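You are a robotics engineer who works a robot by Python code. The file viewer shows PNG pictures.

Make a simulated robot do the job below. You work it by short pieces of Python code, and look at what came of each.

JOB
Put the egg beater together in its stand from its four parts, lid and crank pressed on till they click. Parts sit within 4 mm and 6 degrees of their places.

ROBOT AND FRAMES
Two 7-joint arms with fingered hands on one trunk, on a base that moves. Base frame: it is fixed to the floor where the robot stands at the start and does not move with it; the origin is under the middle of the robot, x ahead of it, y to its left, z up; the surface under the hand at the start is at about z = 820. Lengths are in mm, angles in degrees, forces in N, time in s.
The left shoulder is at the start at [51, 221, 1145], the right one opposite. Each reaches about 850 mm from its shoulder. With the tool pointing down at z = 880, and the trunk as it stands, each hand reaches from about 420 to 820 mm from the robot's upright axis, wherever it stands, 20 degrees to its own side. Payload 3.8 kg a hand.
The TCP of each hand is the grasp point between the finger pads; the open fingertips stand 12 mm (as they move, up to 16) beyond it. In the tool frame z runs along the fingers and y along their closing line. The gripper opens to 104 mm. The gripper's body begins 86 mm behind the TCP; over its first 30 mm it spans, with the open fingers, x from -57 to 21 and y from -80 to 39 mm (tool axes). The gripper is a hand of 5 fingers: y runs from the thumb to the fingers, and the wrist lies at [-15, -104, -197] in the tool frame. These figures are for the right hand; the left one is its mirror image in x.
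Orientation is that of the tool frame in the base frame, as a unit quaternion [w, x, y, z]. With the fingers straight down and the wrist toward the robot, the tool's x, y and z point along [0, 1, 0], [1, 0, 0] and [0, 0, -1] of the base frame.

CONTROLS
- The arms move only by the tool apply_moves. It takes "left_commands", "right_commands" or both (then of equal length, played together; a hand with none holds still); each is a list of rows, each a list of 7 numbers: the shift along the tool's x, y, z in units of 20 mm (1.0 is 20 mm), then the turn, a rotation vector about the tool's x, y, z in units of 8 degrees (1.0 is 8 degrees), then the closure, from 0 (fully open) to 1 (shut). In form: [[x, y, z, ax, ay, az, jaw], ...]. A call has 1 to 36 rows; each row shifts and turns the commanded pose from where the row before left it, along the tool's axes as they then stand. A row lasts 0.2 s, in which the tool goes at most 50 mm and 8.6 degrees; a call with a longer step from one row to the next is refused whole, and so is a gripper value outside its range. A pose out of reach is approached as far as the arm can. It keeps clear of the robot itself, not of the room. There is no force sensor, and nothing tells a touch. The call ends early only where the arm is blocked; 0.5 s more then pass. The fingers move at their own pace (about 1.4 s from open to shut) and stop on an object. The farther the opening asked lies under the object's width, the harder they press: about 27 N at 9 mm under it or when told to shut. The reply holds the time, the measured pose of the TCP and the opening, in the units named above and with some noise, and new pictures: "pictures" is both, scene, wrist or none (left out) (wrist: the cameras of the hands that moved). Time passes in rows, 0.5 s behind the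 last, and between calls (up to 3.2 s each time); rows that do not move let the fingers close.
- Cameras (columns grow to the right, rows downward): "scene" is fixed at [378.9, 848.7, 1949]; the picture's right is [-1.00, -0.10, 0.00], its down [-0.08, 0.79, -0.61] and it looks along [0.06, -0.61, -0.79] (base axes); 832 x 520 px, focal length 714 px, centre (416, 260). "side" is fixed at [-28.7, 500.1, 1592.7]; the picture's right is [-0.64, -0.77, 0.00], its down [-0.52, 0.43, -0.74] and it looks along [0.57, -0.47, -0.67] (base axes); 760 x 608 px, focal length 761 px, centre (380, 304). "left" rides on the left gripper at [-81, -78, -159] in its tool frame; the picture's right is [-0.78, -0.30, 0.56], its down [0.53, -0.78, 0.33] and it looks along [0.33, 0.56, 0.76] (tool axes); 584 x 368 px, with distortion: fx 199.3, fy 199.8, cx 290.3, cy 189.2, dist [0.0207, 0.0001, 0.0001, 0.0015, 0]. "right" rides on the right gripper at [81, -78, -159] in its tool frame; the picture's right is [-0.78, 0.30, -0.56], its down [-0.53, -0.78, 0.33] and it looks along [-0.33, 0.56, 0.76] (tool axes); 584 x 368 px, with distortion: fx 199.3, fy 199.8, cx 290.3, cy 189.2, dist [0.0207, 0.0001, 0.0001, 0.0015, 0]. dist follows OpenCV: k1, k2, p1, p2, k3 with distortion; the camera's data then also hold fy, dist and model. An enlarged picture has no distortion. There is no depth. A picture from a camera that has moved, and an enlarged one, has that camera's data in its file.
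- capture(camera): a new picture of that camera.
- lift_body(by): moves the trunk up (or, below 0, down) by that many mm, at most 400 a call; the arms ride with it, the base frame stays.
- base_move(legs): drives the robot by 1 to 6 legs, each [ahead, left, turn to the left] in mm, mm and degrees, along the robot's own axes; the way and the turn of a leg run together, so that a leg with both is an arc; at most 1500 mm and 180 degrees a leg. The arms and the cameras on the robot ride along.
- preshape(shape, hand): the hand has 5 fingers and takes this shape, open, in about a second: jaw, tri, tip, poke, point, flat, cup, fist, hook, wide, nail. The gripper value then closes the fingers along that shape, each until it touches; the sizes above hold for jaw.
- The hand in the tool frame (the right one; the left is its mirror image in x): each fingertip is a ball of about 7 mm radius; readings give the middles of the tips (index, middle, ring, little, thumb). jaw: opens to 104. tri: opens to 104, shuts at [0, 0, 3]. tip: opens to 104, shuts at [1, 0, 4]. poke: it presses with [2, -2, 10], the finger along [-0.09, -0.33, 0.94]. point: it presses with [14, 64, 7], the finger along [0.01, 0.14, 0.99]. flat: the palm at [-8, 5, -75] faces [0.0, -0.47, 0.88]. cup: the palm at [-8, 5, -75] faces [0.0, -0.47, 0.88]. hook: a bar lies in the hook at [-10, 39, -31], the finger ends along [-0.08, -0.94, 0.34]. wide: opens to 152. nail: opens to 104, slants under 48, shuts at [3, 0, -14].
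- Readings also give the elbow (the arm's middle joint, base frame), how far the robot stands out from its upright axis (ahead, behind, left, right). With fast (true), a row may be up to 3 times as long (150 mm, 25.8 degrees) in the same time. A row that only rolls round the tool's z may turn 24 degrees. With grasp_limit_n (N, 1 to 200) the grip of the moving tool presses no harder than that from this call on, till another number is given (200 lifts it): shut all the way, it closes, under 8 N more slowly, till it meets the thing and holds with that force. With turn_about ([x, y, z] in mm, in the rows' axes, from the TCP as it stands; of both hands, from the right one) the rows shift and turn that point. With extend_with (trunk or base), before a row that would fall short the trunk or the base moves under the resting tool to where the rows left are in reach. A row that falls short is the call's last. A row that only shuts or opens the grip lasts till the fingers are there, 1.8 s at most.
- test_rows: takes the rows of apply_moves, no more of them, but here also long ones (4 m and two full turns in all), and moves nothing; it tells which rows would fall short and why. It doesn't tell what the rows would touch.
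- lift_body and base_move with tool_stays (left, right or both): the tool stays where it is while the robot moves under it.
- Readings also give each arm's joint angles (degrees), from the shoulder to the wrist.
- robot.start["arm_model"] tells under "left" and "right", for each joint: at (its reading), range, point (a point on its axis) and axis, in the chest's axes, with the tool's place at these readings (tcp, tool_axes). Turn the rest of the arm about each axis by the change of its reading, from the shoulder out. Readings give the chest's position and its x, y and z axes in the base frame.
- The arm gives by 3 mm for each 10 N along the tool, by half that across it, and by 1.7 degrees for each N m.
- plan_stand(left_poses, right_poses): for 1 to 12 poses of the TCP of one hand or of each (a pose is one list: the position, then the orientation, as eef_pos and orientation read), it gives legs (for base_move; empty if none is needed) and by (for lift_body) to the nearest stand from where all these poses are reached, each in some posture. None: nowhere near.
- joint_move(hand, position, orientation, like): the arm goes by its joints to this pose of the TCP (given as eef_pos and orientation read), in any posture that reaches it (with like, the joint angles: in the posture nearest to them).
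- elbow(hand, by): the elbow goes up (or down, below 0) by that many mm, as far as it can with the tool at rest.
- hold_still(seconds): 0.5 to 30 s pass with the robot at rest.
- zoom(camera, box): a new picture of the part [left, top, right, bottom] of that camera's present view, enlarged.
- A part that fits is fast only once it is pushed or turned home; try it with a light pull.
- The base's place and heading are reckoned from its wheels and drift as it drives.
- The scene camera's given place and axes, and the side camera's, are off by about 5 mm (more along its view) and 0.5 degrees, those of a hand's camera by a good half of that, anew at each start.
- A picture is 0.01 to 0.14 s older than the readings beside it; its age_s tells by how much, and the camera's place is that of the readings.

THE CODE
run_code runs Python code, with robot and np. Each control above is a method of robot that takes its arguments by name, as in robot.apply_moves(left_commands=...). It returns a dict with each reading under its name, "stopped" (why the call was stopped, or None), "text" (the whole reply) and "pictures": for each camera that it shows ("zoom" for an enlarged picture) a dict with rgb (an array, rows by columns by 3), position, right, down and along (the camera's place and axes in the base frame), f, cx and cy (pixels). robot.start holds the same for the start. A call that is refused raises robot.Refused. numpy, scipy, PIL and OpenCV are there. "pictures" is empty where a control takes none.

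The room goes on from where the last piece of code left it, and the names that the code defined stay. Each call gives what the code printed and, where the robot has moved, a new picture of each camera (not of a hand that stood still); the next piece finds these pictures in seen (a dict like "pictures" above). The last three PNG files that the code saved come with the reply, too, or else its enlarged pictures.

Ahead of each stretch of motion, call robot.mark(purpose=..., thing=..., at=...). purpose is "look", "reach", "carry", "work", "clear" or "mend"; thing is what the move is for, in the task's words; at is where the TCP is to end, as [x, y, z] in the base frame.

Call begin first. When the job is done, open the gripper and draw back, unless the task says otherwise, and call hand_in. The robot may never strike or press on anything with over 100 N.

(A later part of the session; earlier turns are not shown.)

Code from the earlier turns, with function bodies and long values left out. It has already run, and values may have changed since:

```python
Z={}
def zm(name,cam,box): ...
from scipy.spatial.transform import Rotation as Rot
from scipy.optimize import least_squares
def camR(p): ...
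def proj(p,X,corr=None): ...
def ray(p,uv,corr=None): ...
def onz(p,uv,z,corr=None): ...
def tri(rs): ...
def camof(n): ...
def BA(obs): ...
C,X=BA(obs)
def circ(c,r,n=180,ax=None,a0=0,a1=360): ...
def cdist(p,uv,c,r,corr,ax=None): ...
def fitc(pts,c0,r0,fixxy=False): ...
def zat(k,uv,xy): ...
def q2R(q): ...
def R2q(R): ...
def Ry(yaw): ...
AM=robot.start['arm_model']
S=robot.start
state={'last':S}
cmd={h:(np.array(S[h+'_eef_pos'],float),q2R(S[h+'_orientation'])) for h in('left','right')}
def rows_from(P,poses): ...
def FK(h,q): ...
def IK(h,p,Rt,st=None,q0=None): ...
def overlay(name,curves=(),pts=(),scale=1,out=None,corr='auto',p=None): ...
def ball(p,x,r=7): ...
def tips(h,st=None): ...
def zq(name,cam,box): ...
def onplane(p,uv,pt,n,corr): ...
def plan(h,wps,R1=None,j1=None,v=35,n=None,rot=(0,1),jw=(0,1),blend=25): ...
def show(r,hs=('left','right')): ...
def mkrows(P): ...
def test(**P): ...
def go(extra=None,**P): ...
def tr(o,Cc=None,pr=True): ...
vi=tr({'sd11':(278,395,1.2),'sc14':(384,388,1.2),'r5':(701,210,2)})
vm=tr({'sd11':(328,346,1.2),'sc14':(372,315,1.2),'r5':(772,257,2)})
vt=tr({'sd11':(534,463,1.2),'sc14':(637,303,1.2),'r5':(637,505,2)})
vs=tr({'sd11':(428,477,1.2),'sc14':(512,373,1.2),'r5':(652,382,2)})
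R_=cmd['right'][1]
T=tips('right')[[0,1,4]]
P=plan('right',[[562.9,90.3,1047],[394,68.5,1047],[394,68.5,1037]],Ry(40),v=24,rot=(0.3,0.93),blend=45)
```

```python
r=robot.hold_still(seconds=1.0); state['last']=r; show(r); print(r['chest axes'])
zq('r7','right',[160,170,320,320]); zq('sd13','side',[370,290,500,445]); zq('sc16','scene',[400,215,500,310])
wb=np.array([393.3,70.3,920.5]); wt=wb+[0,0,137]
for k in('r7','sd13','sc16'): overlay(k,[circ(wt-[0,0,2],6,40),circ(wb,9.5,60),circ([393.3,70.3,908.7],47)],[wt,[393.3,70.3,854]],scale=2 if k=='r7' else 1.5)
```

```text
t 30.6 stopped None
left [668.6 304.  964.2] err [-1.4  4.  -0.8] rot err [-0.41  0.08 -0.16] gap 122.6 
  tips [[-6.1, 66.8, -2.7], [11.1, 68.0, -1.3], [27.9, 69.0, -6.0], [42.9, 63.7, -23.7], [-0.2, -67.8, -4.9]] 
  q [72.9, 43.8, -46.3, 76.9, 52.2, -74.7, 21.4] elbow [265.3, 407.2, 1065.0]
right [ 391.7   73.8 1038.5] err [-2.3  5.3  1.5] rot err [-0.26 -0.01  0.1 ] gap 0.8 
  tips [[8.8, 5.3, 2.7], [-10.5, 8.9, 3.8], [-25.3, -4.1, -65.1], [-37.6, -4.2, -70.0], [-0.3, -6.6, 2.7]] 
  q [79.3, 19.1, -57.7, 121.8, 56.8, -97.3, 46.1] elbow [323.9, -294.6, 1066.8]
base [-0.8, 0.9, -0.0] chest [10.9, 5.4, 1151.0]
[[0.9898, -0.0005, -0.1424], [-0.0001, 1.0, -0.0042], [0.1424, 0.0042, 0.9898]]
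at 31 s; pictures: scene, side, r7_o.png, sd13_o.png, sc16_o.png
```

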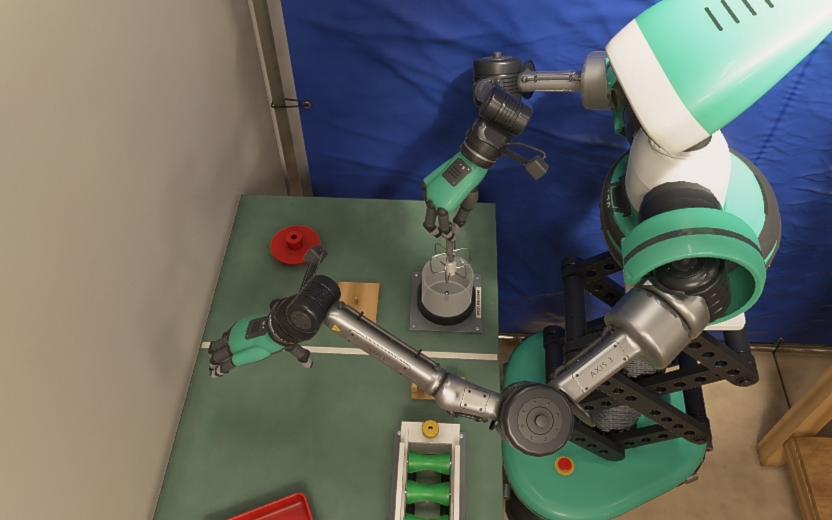

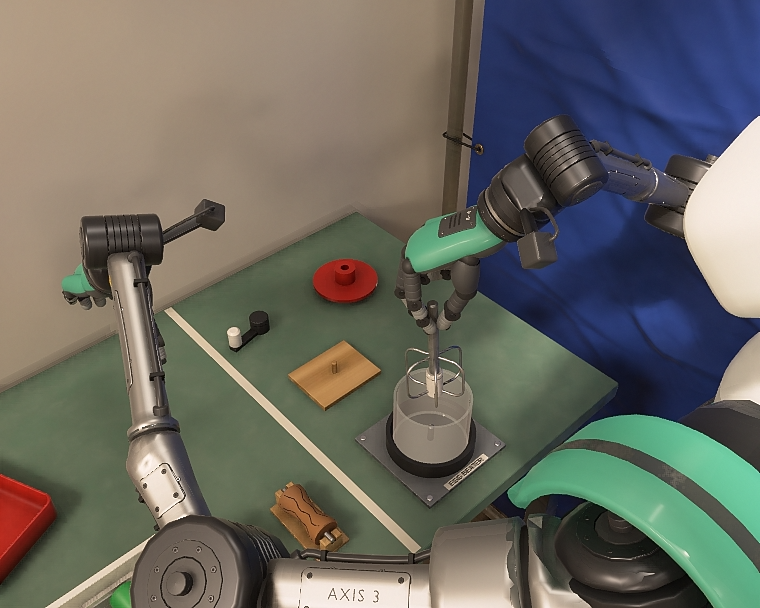

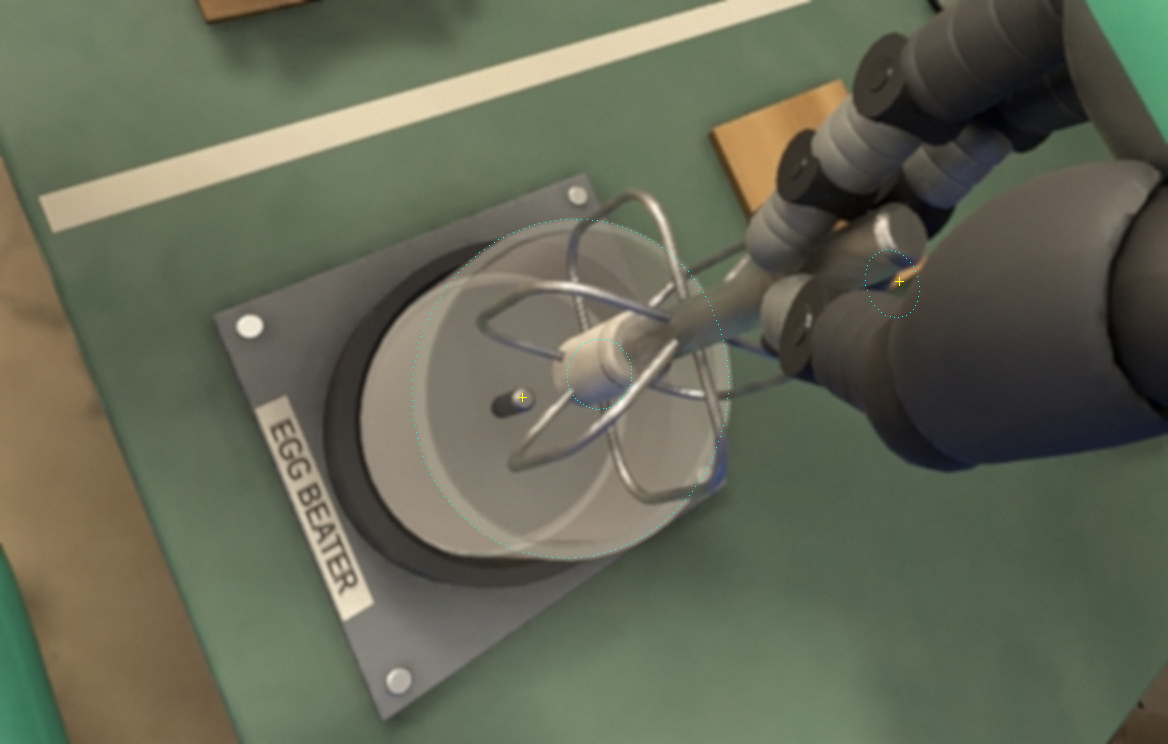

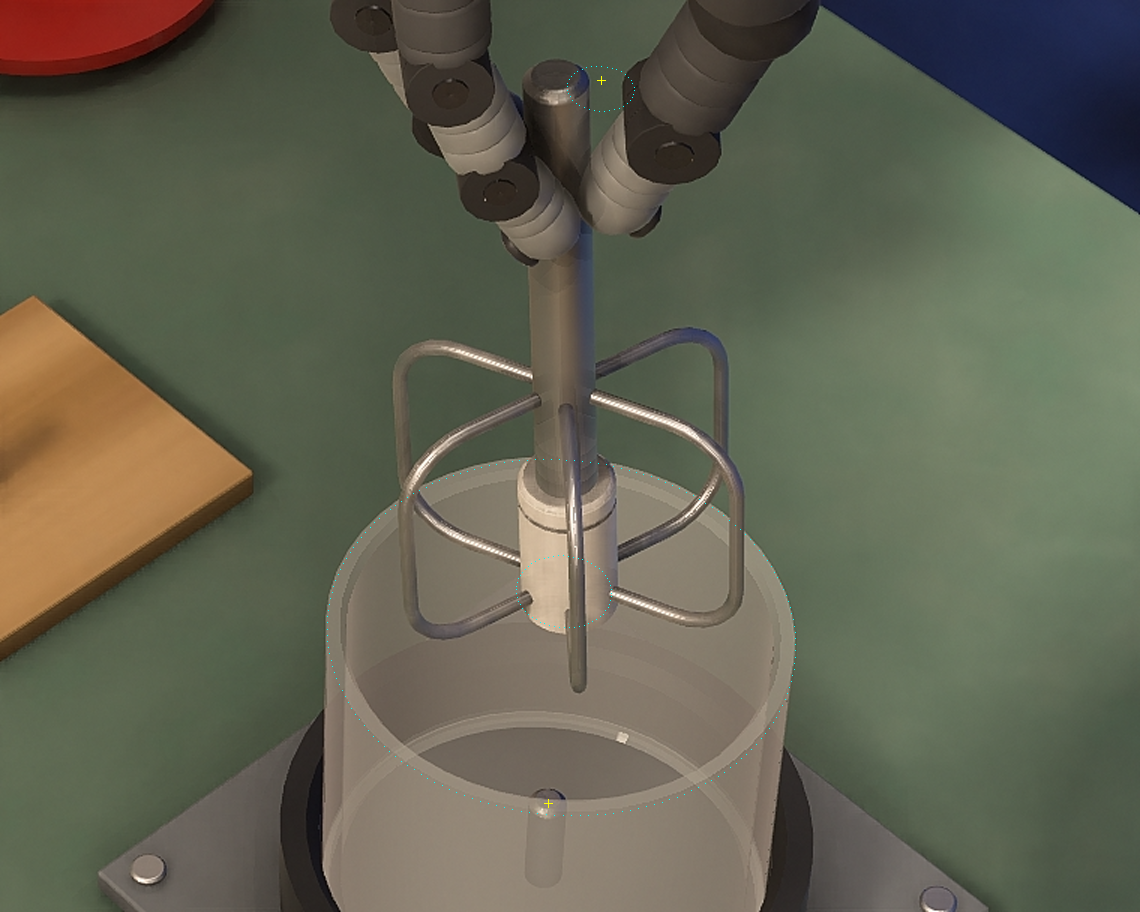

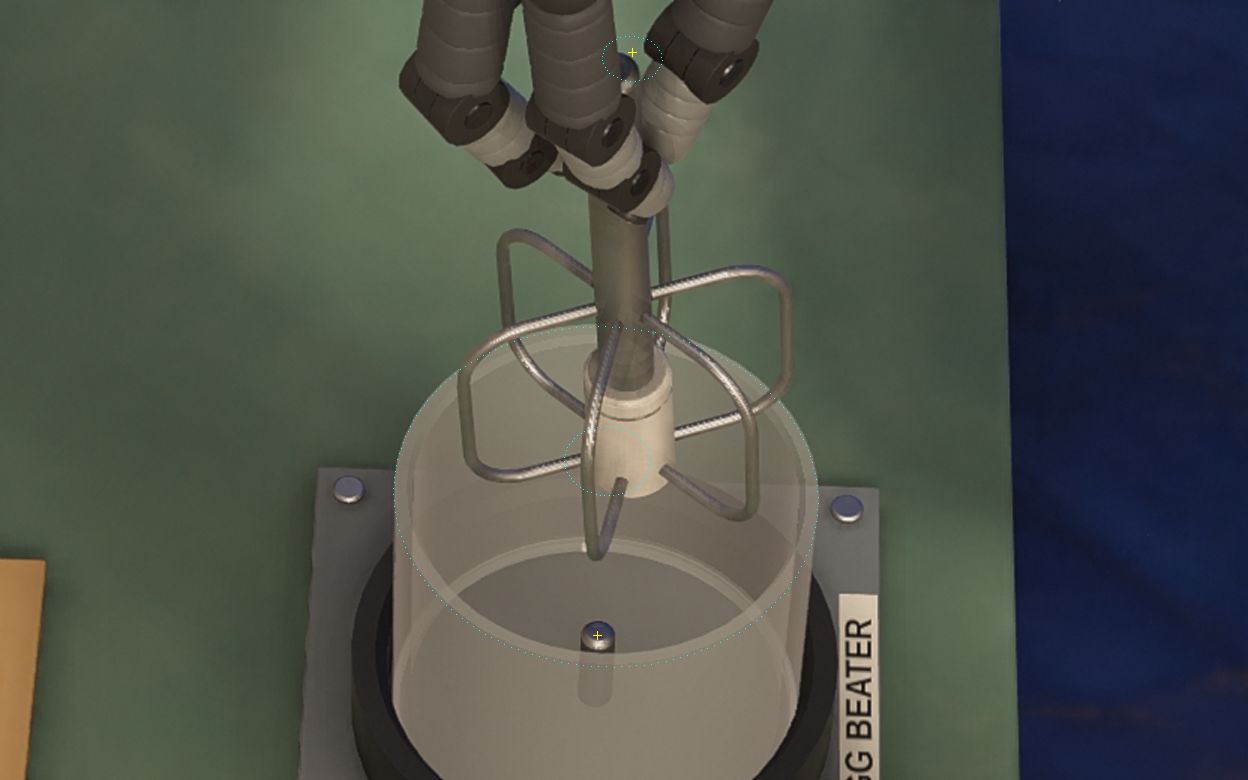

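```python
X['pin2']=np.array([393.3,70.3,854.])
def refit(k,o,sc=1,sig=(1.5,1.5,1.5,.2,.2,.2)):
    c0=C[camof(k)]
    def res(v): return np.r_[np.concatenate([proj(Z[k],X[n],v)[0]-np.array(uv)/sc for n,uv in o.items()])/0.7,(v-c0)/np.array(sig)]
    s=least_squares(res,c0); C[k]=s.x; print(k,'corr',s.x-c0,'res',s.fun[:-6]*.7)
refit('r7',{'sB':(577,195),'sC':(249,326),'sD':(399,680),'pin2':(522,399)},2)
top=tr({'sd13':(555,76,1.5),'sc16':(609,68,1.5),'r7':(902,235,2)})
bot=tr({'sd13':(569,597,1.5),'sc16':(632,461,1.5),'r7':(587,368,2)})
a=top-bot; print(np.linalg.norm(a),np.degrees(a[:2]/a[2]))
def axes(a):
    a=a/np.linalg.norm(a); u=np.cross([0,1.,0],a); u/=np.linalg.norm(u); return np.array([u,np.cross(a,u),a]).T
def whisk_curves(bot,top):
    A=axes(top-bot); a=A[:,2]
    return [circ(top-2*a,6,40,A),circ(bot,9.5,60,A),circ(bot+30*a,9.5,60,A),circ(bot+34*a,6,40,A),circ(bot+80*a,6,40,A)]
for k in('r7','sd13','sc16'): overlay(k,whisk_curves(bot,top),[top,bot],scale=2 if k=='r7' else 1.5,corr=C.get(k,C[camof(k)]))
```

```text
r7 corr [ 0.18 -0.59 -0.61  0.09 -0.05  0.01] res [-0.31 -0.28 -0.34 -0.28  0.04 -0.09  0.6   0.54]
[ 397.34   77.72 1059.82] miss [0.11, 0.56, 0.59]
[387.94  74.33 926.48] miss [0.17, 0.12, 0.28]
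133.7155046878283 [4.04 1.46]
at 31 s; pictures: r7_o.png, sd13_o.png, sc16_o.png
```

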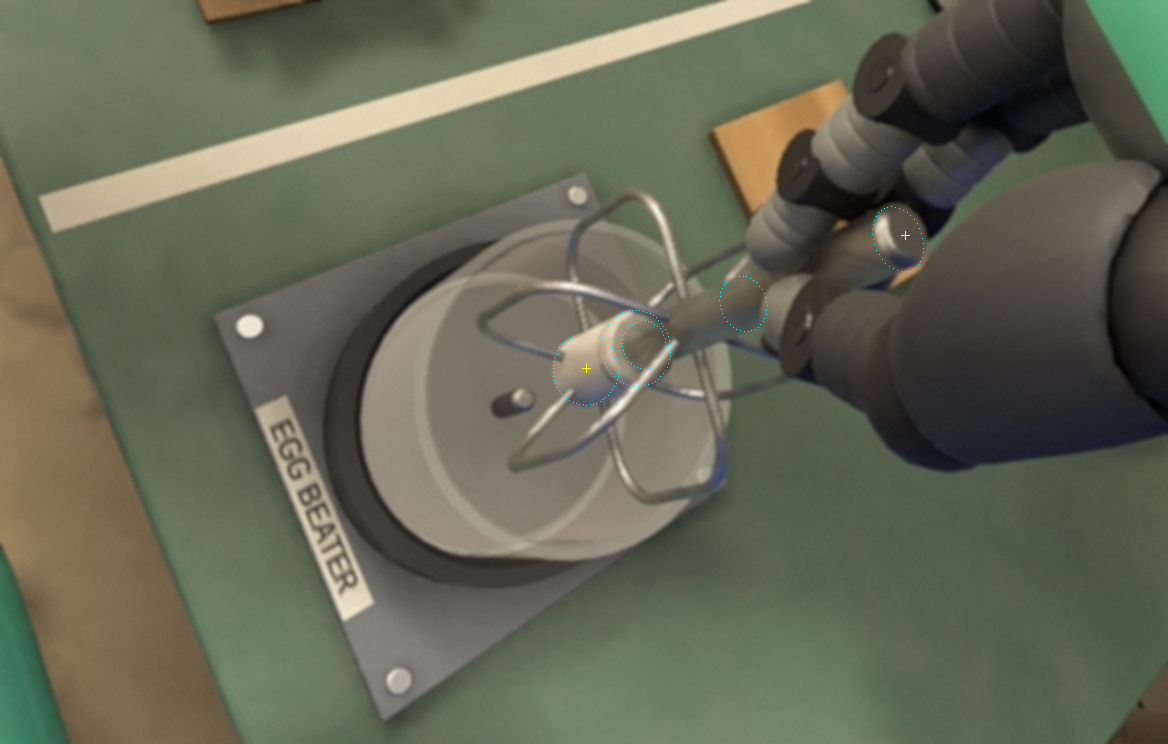

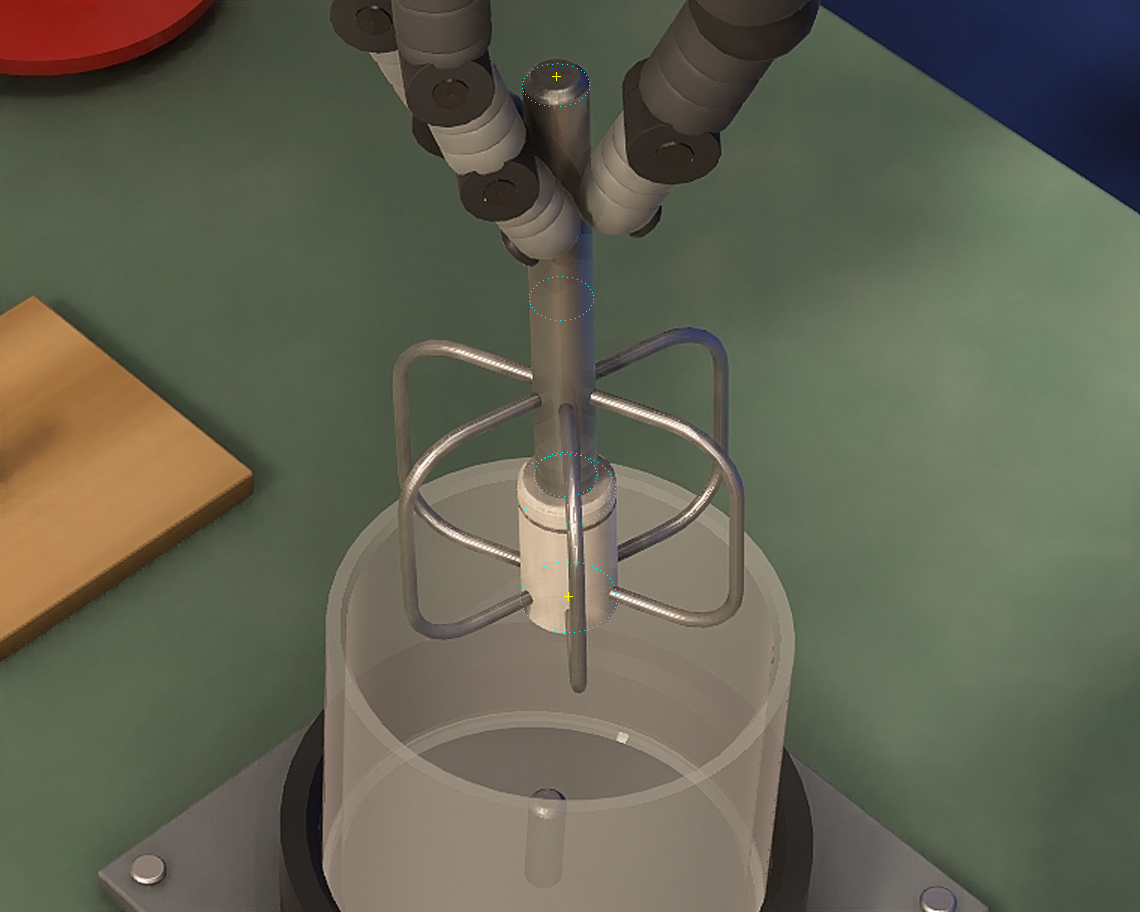

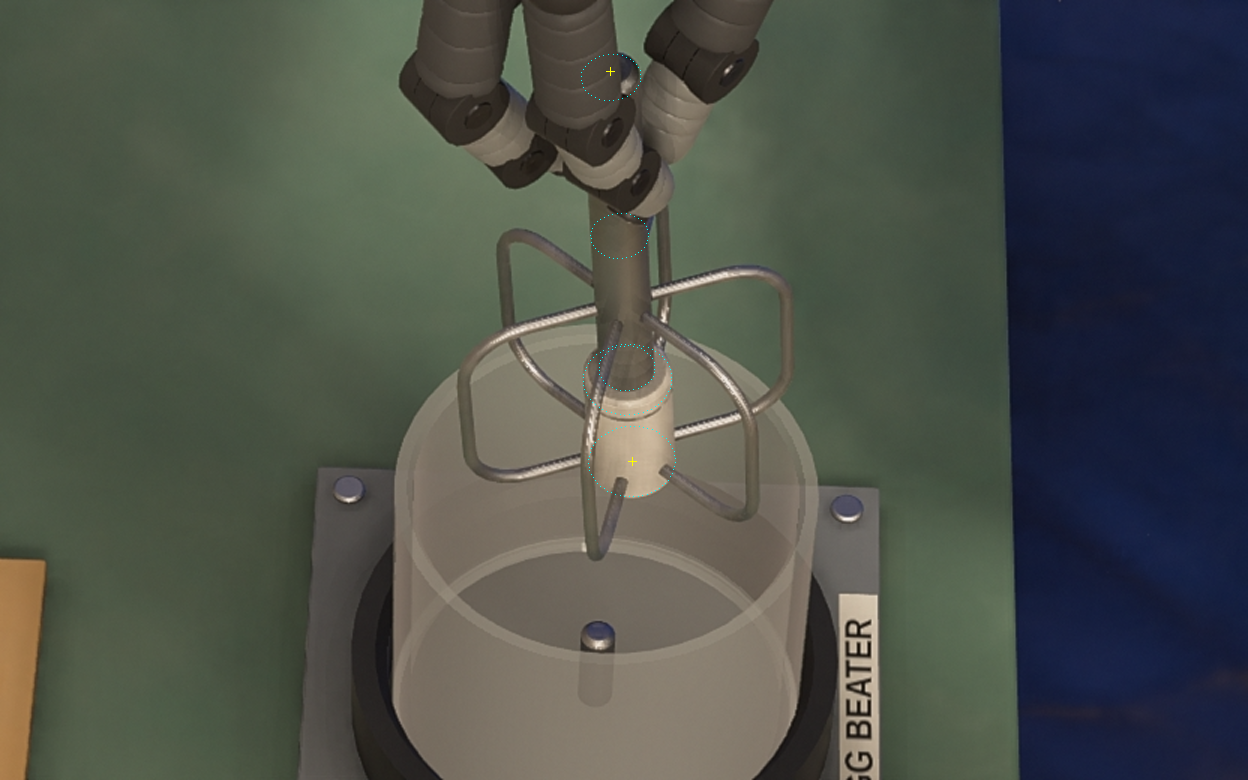

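```python
def align(h,pt,axis,goal,frac=1.0):
    a=axis/np.linalg.norm(axis); w=np.cross(a,[0,0,1.]); n=np.linalg.norm(w)
    Q=Rot.from_rotvec(w/n*np.arcsin(n)*frac).as_matrix() if n>1e-9 else np.eye(3)
    p,R=cmd[h]; return np.array(goal)+Q@(p-pt),Q@R
p1,R1=align('right',bot,top-bot,[393.3,70.3,863]); print(p1)
robot.mark(purpose='carry',thing='whisk onto the pin in the cup',at=[float(p1[0]),float(p1[1]),942])
P=plan('right',[[p1[0],p1[1],1022],p1],R1,v=13,rot=(0,0.3),blend=6,n=8)
if test(right=P): r=go(right=P,extra=dict(grasp_limit_n=10))
def look(tag,boxes,curves=(),pts=(),sc={'r':2,'l':2}):
    for k,(cam,b) in boxes.items():
        zq(k+tag,cam,b); overlay(k+tag,curves,pts,scale=sc.get(k,1.5))
wb=np.array([393.3,70.3,863]); wt=wb+[0,0,134]
look('20',{'r':('right',[170,170,320,320]),'sd':('side',[370,325,500,460]),'sc':('scene',[400,232,500,312])},whisk_curves(wb,wt),[wt,X['pin2']])
```

```text
[391.58  61.67 973.49]
TEST every row is in reach
t 31.8 stopped stopped in row 4 (right hand): the arm was blocked; the commanded pose is now the measured one
right [ 386.3   78.6 1028.2] err [-5.28 16.93 54.71] rot err [-1.46  1.61  0.68] gap 1.1 
  tips [[7.6, 2.8, 2.0], [-9.2, 12.1, 5.3], [-25.3, -4.1, -65.1], [-37.6, -4.2, -70.0], [-0.4, -6.6, 2.2]] 
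  q [78.0, 20.4, -59.1, 124.6, 53.7, -95.9, 46.5] elbow [318.7, -296.5, 1061.1]
base [1.9, -2.4, -0.3] chest [10.4, 8.4, 1150.1]
at 32 s; pictures: scene, right, left, side, r20_o.png, sd20_o.png, sc20_o.png
```

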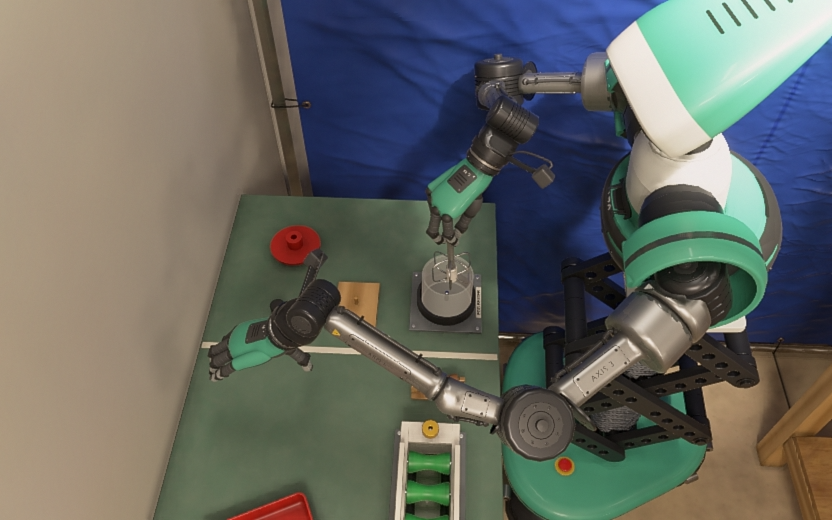

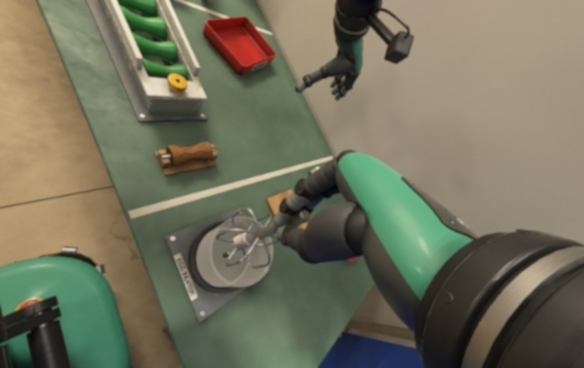

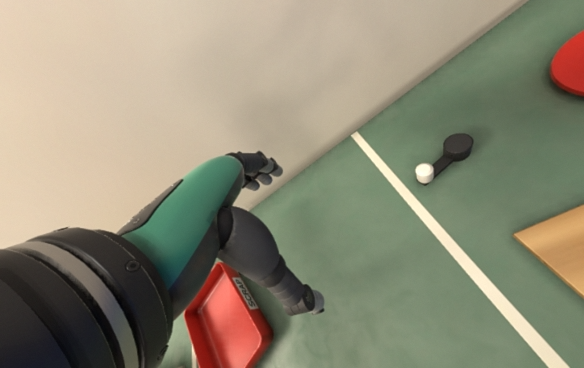

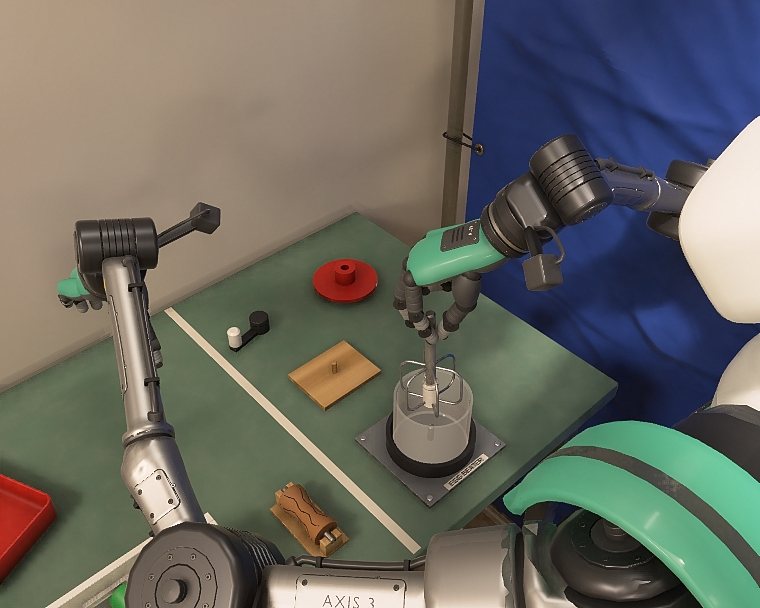

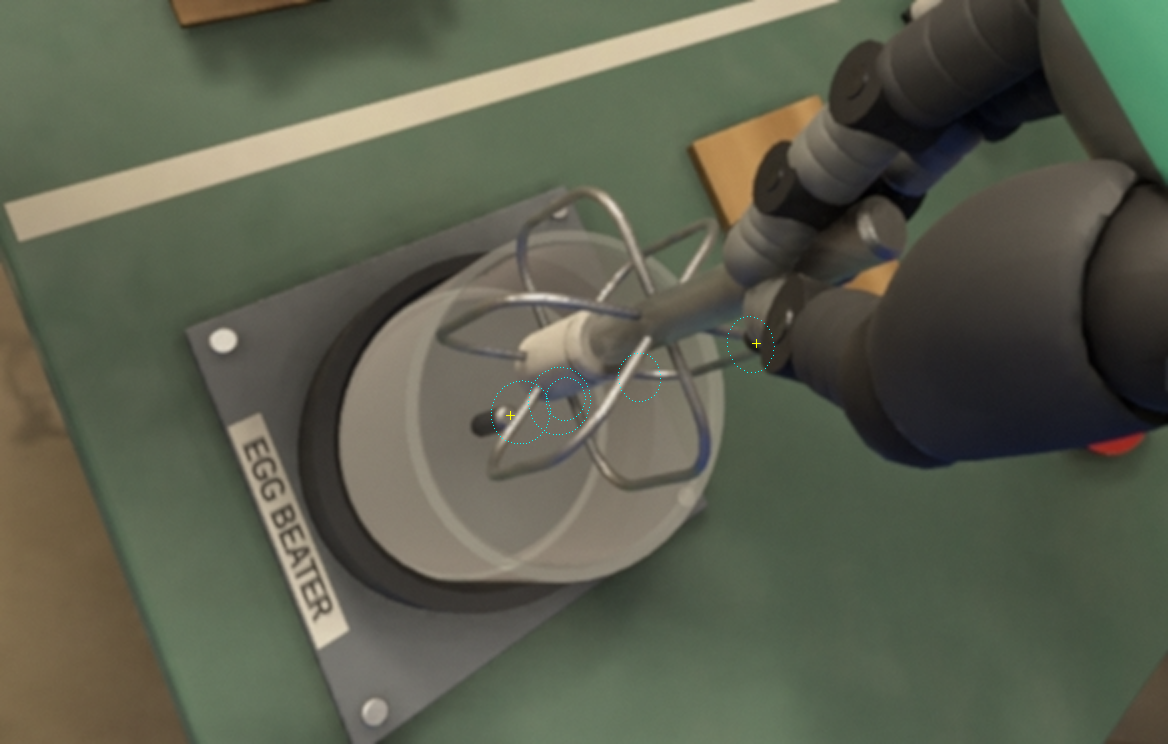

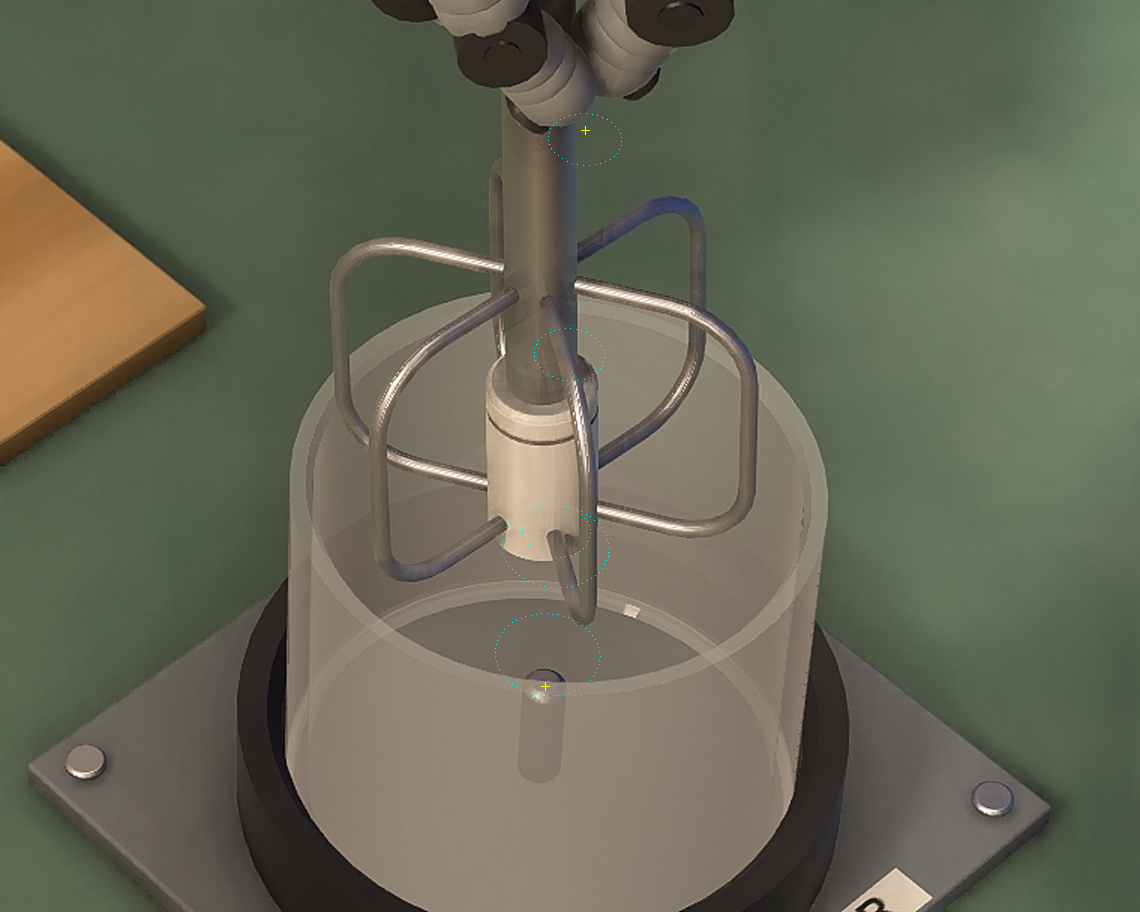

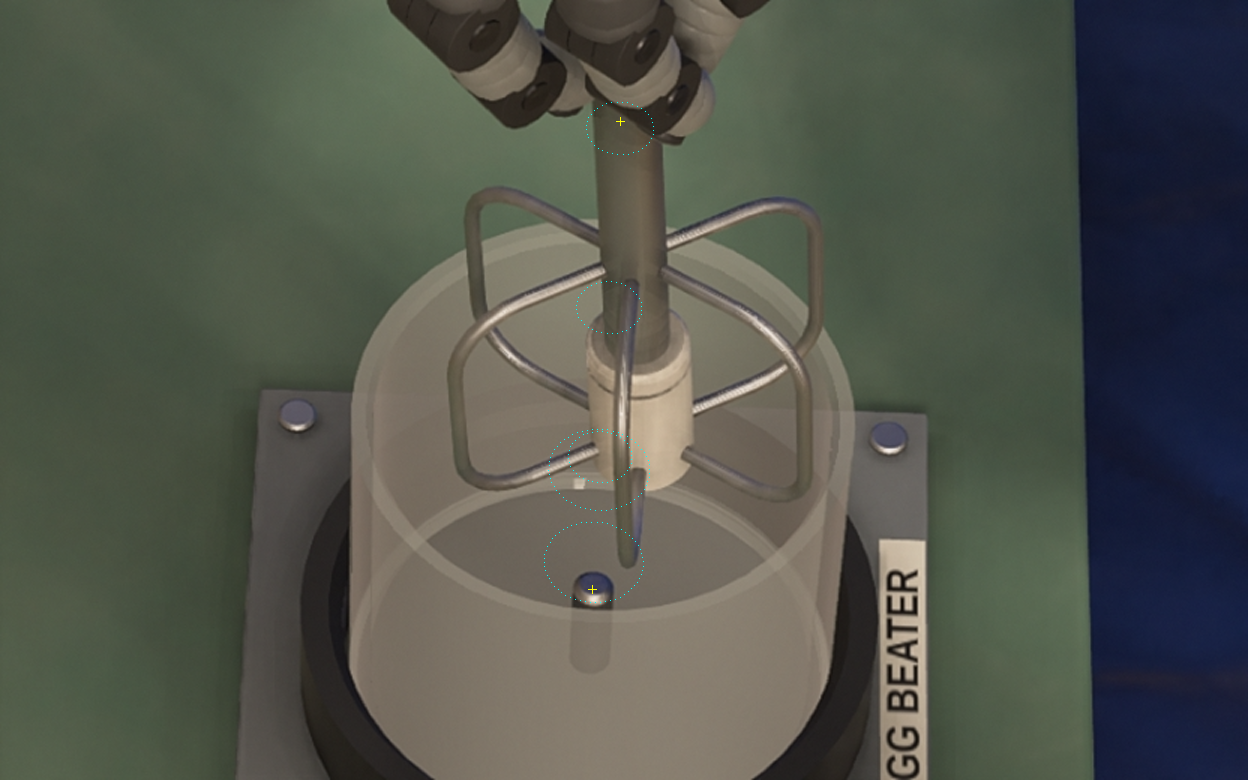

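```python
print(r['text'])
cmd['right']=(np.array(r['right_eef_pos'],float),q2R(r['right_orientation']))
Z['sc0']=seen['scene']; Z['sd0']=seen['side']
print('grommet',tr({'sc0':(307,104),'sd0':(480,149)}))
for uv in[(520,335),(700,343),(820,347)]: print('screen foot',onz(Z['sc0'],uv,0,C['scene']))
zq('sc21','scene',[430,20,600,140]); zq('sd21','side',[580,110,760,270])
e=np.array(r['right_elbow'])
overlay('sc21',[ball(Z['sc21'],e,45)],[e]); overlay('sd21',[ball(Z['sd21'],e,45)],[e])
def swivel(h,p,Rt,ez,st=None):
    st=st or state['last']; cp=np.array(st['chest position']); cR=np.array(st['chest axes']).T
    q0=np.array(st[h+'_joint angles']); rg=np.array(AM[h]['range'])
    def res(q):
        a,b,pts=FK(h,q); return np.r_[cR@a+cp-p,300*Rot.from_matrix((cR@b).T@Rt).as_rotvec(),0.2*((cR@pts[3]+cp)[2]-ez),0.0005*(q-q0)]
    s=least_squares(res,np.clip(q0,rg[:,0]+.5,rg[:,1]-.5),bounds=(rg[:,0],rg[:,1]))
    return s.x,np.linalg.norm(s.fun[:6]),cR@FK(h,s.x)[2][3]+cp
for z in(1028,945):
  for yaw in(40,20):
    for ez in(1060,1020,980,940,900):
        q,er,el=swivel('right',np.array([391,66,z]),Rot.from_euler('z',yaw-40,degrees=True).as_matrix()@R1,ez); print(z,yaw,ez,np.round(q),round(er,1),el)
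```

```text
time: 31.8
left_eef_pos: [667.2, 307.6, 963.0]
left_orientation: [0.003, 0.707, 0.708, -0.005]
left_finger_gap: 122.6
left_shape: wide
left_fingertips: [[-6.1, 66.8, -2.7], [11.1, 68.0, -1.3], [27.9, 69.0, -6.0], [42.9, 63.7, -23.7], [-0.2, -67.8, -4.9]]
left_joint angles: [72.9, 43.8, -46.3, 76.9, 52.1, -74.7, 21.3]
left_elbow: [263.8, 408.1, 1067.0]
right_eef_pos: [386.3, 78.6, 1028.2]
right_orientation: [0.019, 0.417, 0.909, 0.009]
right_finger_gap: 1.1
right_shape: tri
right_fingertips: [[7.6, 2.8, 2.0], [-9.2, 12.1, 5.3], [-25.3, -4.1, -65.1], [-37.6, -4.2, -70.0], [-0.4, -6.6, 2.2]]
right_joint angles: [78.0, 20.4, -59.1, 124.6, 53.7, -95.9, 46.5]
right_elbow: [318.7, -296.5, 1061.1]
right joints allow a turn about the tool's z of: [150.0, -210.0]
trunk travel left (down, up): [-224.0, 233.0]
robot x, y, heading: [1.9, -2.4, -0.3]
stands out: [751.0, 338.0, 492.0, 361.0]
chest position: [10.4, 8.4, 1150.1]
chest axes: [[0.9899, 0.0009, -0.1418], [-0.0021, 1.0, -0.0085], [0.1418, 0.0087, 0.9899]]
stopped in row 4 (right hand): the arm was blocked; the commanded pose is now the measured one
[ 727.48 -339.86  937.33] miss [0.51, 0.51]
grommet [ 727.48 -339.86  937.33]
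screen foot [ 159.33 -391.91   -0.  ]
screen foot [-410.3  -416.37    0.  ]
screen foot [-786.5  -437.49    0.  ]
1028 40 1060 [ 77.  24. -58. 127.  52. -94.  47.] 0.0 [ 314.47 -306.47 1060.  ]
1028 40 1020 [  68.   18.  -52.  127.   46. -101.   41.] 0.0 [ 306.07 -280.8  1020.  ]
1028 40 980 [  59.   10.  -45.  127.   37. -108.   33.] 0.0 [ 289.69 -244.66  980.  ]
1028 40 940 [  49.   -1.  -38.  127.   24. -115.   20.] 0.1 [ 257.97 -188.67  940.71]
1028 40 900 [  47.   -3.  -38.  127.   22. -115.   18.] 2.8 [ 251.64 -183.03  935.23]
1028 20 1060 [  78.   16.  -61.  126.   42. -109.   65.] 0.0 [ 324.72 -269.86 1060.  ]
1028 20 1020 [  69.   11.  -55.  126.   34. -115.   57.] 0.0 [ 312.94 -245.4  1020.  ]
1028 20 980 [  67.   10.  -54.  126.   32. -115.   55.] 2.9 [ 307.98 -240.87 1009.17]
1028 20 940 [  65.    9.  -53.  127.   30. -115.   53.] 6.2 [ 303.58 -238.25 1000.73]
1028 20 900 [  63.    9.  -52.  127.   28. -115.   51.] 9.7 [ 298.43 -234.93  991.62]
945 40 1060 [ 77.  31. -74. 129.  45. -80.  52.] 0.0 [ 300.98 -338.17 1060.  ]
945 40 1020 [ 68.  28. -66. 129.  41. -86.  46.] 0.0 [ 289.67 -325.69 1020.  ]
945 40 980 [ 58.  23. -59. 129.  36. -91.  39.] 0.0 [ 273.02 -306.18  980.  ]
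945 40 940 [ 48.  17. -51. 129.  29. -97.  31.] 0.0 [ 248.66 -276.54  940.  ]
945 40 900 [  37.    6.  -43.  129.   18. -102.   18.] 0.0 [ 208.77 -226.45  900.  ]
945 20 1060 [ 79.  23. -77. 128.  38. -96.  73.] 0.0 [ 315.73 -302.85 1060.  ]
945 20 1020 [  69.   21.  -70.  128.   32. -101.   66.] 0.0 [ 302.88 -291.81 1020.  ]
945 20 980 [  60.   17.  -63.  128.   24. -105.   58.] 0.0 [ 283.81 -274.42  980.  ]
945 20 940 [  50.   11.  -57.  128.   15. -108.   48.] 0.0 [ 255.69 -247.81  940.  ]
945 20 900 [  37.    2.  -49.  128.    1. -110.   33.] 0.0 [ 209.02 -202.3   900.  ]
at 32 s; pictures: sc21_o.png, sd21_o.png
```

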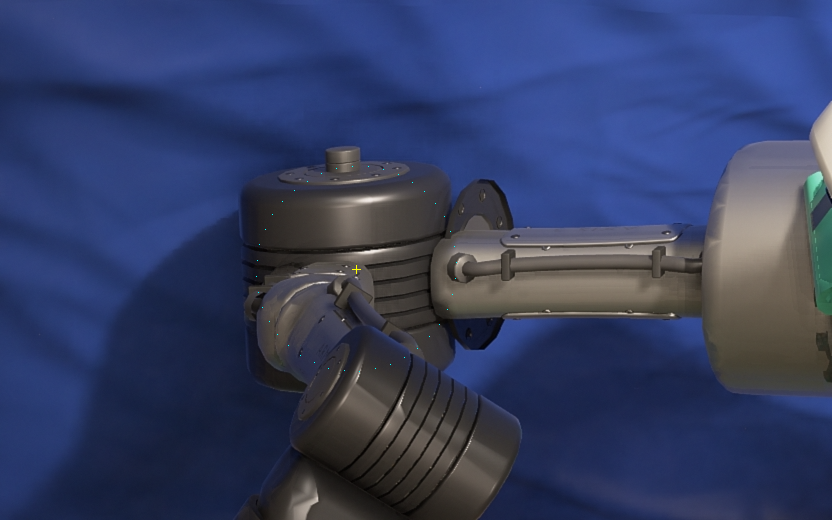

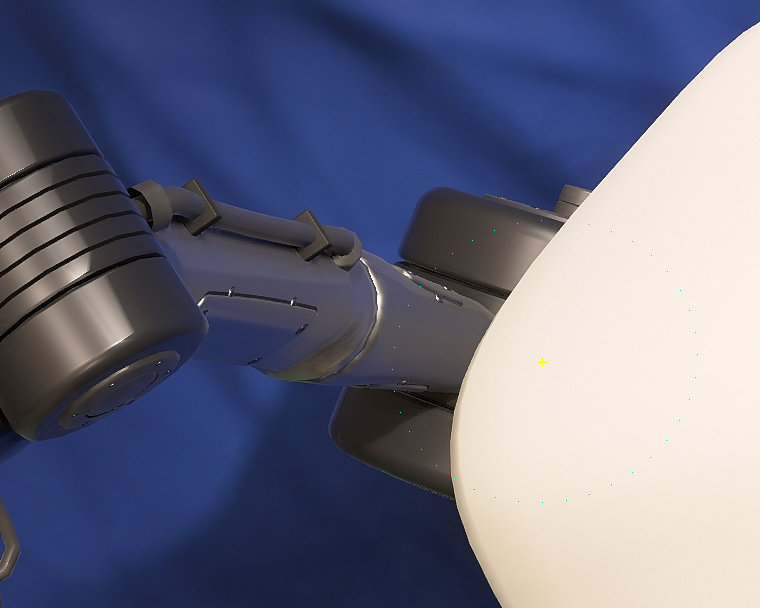

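```python
st0=dict(state['last']); st0['chest position']=[11.5,0,1150]; st0['chest axes']=S['chest axes']
for z in(1028,975,940):
  for yaw in(25,15,5,-5):
    for ez in(1090,1060,1020,980,940):
        q,er,el=swivel('right',np.array([393,68,z]),Rot.from_euler('z',yaw-40,degrees=True).as_matrix()@R1,ez,st0)
        if er<0.3: print(z,yaw,ez,np.round(q),round(er,1),el)
zq('r22','right',[160,170,320,320]); zq('sd22','side',[370,290,500,445]); zq('sc22','scene',[400,215,500,310])
for k in('r22','sd22','sc22'): overlay(k,[circ([393.3,70.3,908.7],47)],[X['pin2']],scale=2 if k=='r22' else 1.5)
```

```text
1028 25 1090 [  85.   19.  -66.  125.   49. -101.   65.] 0.0 [ 330.37 -291.77 1090.  ]
1028 25 1060 [  78.   16.  -61.  125.   44. -105.   61.] 0.0 [ 326.07 -277.75 1060.  ]
1028 25 1020 [  70.   11.  -55.  125.   36. -111.   54.] 0.0 [ 314.6  -253.09 1020.  ]
1028 15 1090 [  85.   15.  -67.  123.   46. -109.   74.] 0.0 [ 334.81 -271.   1090.  ]
1028 15 1060 [  79.   12.  -63.  123.   40. -113.   69.] 0.0 [ 329.5  -257.24 1060.  ]
975 25 1090 [ 86.  23. -77. 127.  45. -93.  70.] 0.0 [ 325.22 -309.73 1090.  ]
975 25 1060 [ 79.  21. -72. 127.  41. -97.  66.] 0.0 [ 320.04 -301.7  1060.  ]
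975 25 1020 [  70.   18.  -65.  127.   35. -102.   59.] 0.0 [ 308.47 -286.14 1020.  ]
975 25 980 [  61.   13.  -59.  127.   27. -107.   51.] 0.0 [ 290.09 -263.5   980.  ]
975 25 940 [  50.    6.  -52.  127.   17. -111.   40.] 0.0 [ 261.06 -229.79  940.  ]
975 15 1090 [  86.   19.  -77.  125.   43. -101.   79.] 0.0 [ 331.04 -289.07 1090.  ]
975 15 1060 [  79.   17.  -73.  125.   38. -105.   75.] 0.0 [ 325.31 -281.31 1060.  ]
975 15 1020 [  70.   14.  -67.  125.   31. -109.   68.] 0.0 [ 312.66 -266.33 1020.  ]
975 15 980 [  61.   10.  -60.  125.   22. -113.   59.] 0.0 [ 292.67 -244.54  980.  ]
975 5 1090 [  86.   15.  -78.  122.   42. -109.   88.] 0.0 [ 335.41 -267.45 1090.  ]
975 5 1060 [  80.   13.  -74.  122.   37. -112.   83.] 0.0 [ 329.13 -259.93 1060.  ]
940 25 1090 [ 86.  25. -83. 127.  42. -88.  73.] 0.0 [ 323.05 -316.18 1090.  ]
940 25 1060 [ 79.  24. -78. 127.  39. -92.  69.] 0.0 [ 316.86 -311.66 1060.  ]
940 25 1020 [ 70.  21. -71. 127.  33. -96.  63.] 0.0 [ 304.23 -301.08 1020.  ]
940 25 980 [  61.   18.  -64.  127.   26. -101.   55.] 0.0 [ 285.5  -284.16  980.  ]
940 25 940 [  50.   12.  -57.  127.   18. -104.   45.] 0.0 [ 257.98 -258.09  940.  ]
940 15 1090 [ 87.  20. -84. 125.  41. -96.  83.] 0.0 [ 329.38 -295.58 1090.  ]
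940 15 1060 [  80.   20.  -79.  125.   36. -100.   78.] 0.0 [ 322.92 -291.36 1060.  ]
940 15 1020 [  71.   17.  -73.  125.   30. -104.   71.] 0.0 [ 309.61 -281.4  1020.  ]
940 15 980 [  61.   14.  -66.  125.   22. -108.   63.] 0.0 [ 289.75 -265.35  980.  ]
940 15 940 [  51.    9.  -60.  125.   12. -111.   53.] 0.0 [ 260.36 -240.46  940.  ]
940 5 1090 [  87.   16.  -85.  123.   40. -104.   92.] 0.0 [ 334.27 -273.96 1090.  ]
940 5 1060 [  80.   15.  -80.  123.   35. -107.   87.] 0.0 [ 327.55 -269.96 1060.  ]
940 5 1020 [  71.   13.  -74.  123.   27. -112.   80.] 0.0 [ 313.61 -260.46 1020.  ]
940 5 980 [  62.   10.  -68.  123.   18. -115.   71.] 0.0 [ 292.62 -245.05  980.  ]
940 -5 1090 [  87.   12.  -85.  119.   41. -111.  100.] 0.0 [ 337.44 -252.46 1090.  ]
940 -5 1060 [  80.   11.  -81.  119.   35. -114.   95.] 0.0 [ 330.48 -248.61 1060.  ]
at 32 s; pictures: r22_o.png, sd22_o.png, sc22_o.png
```

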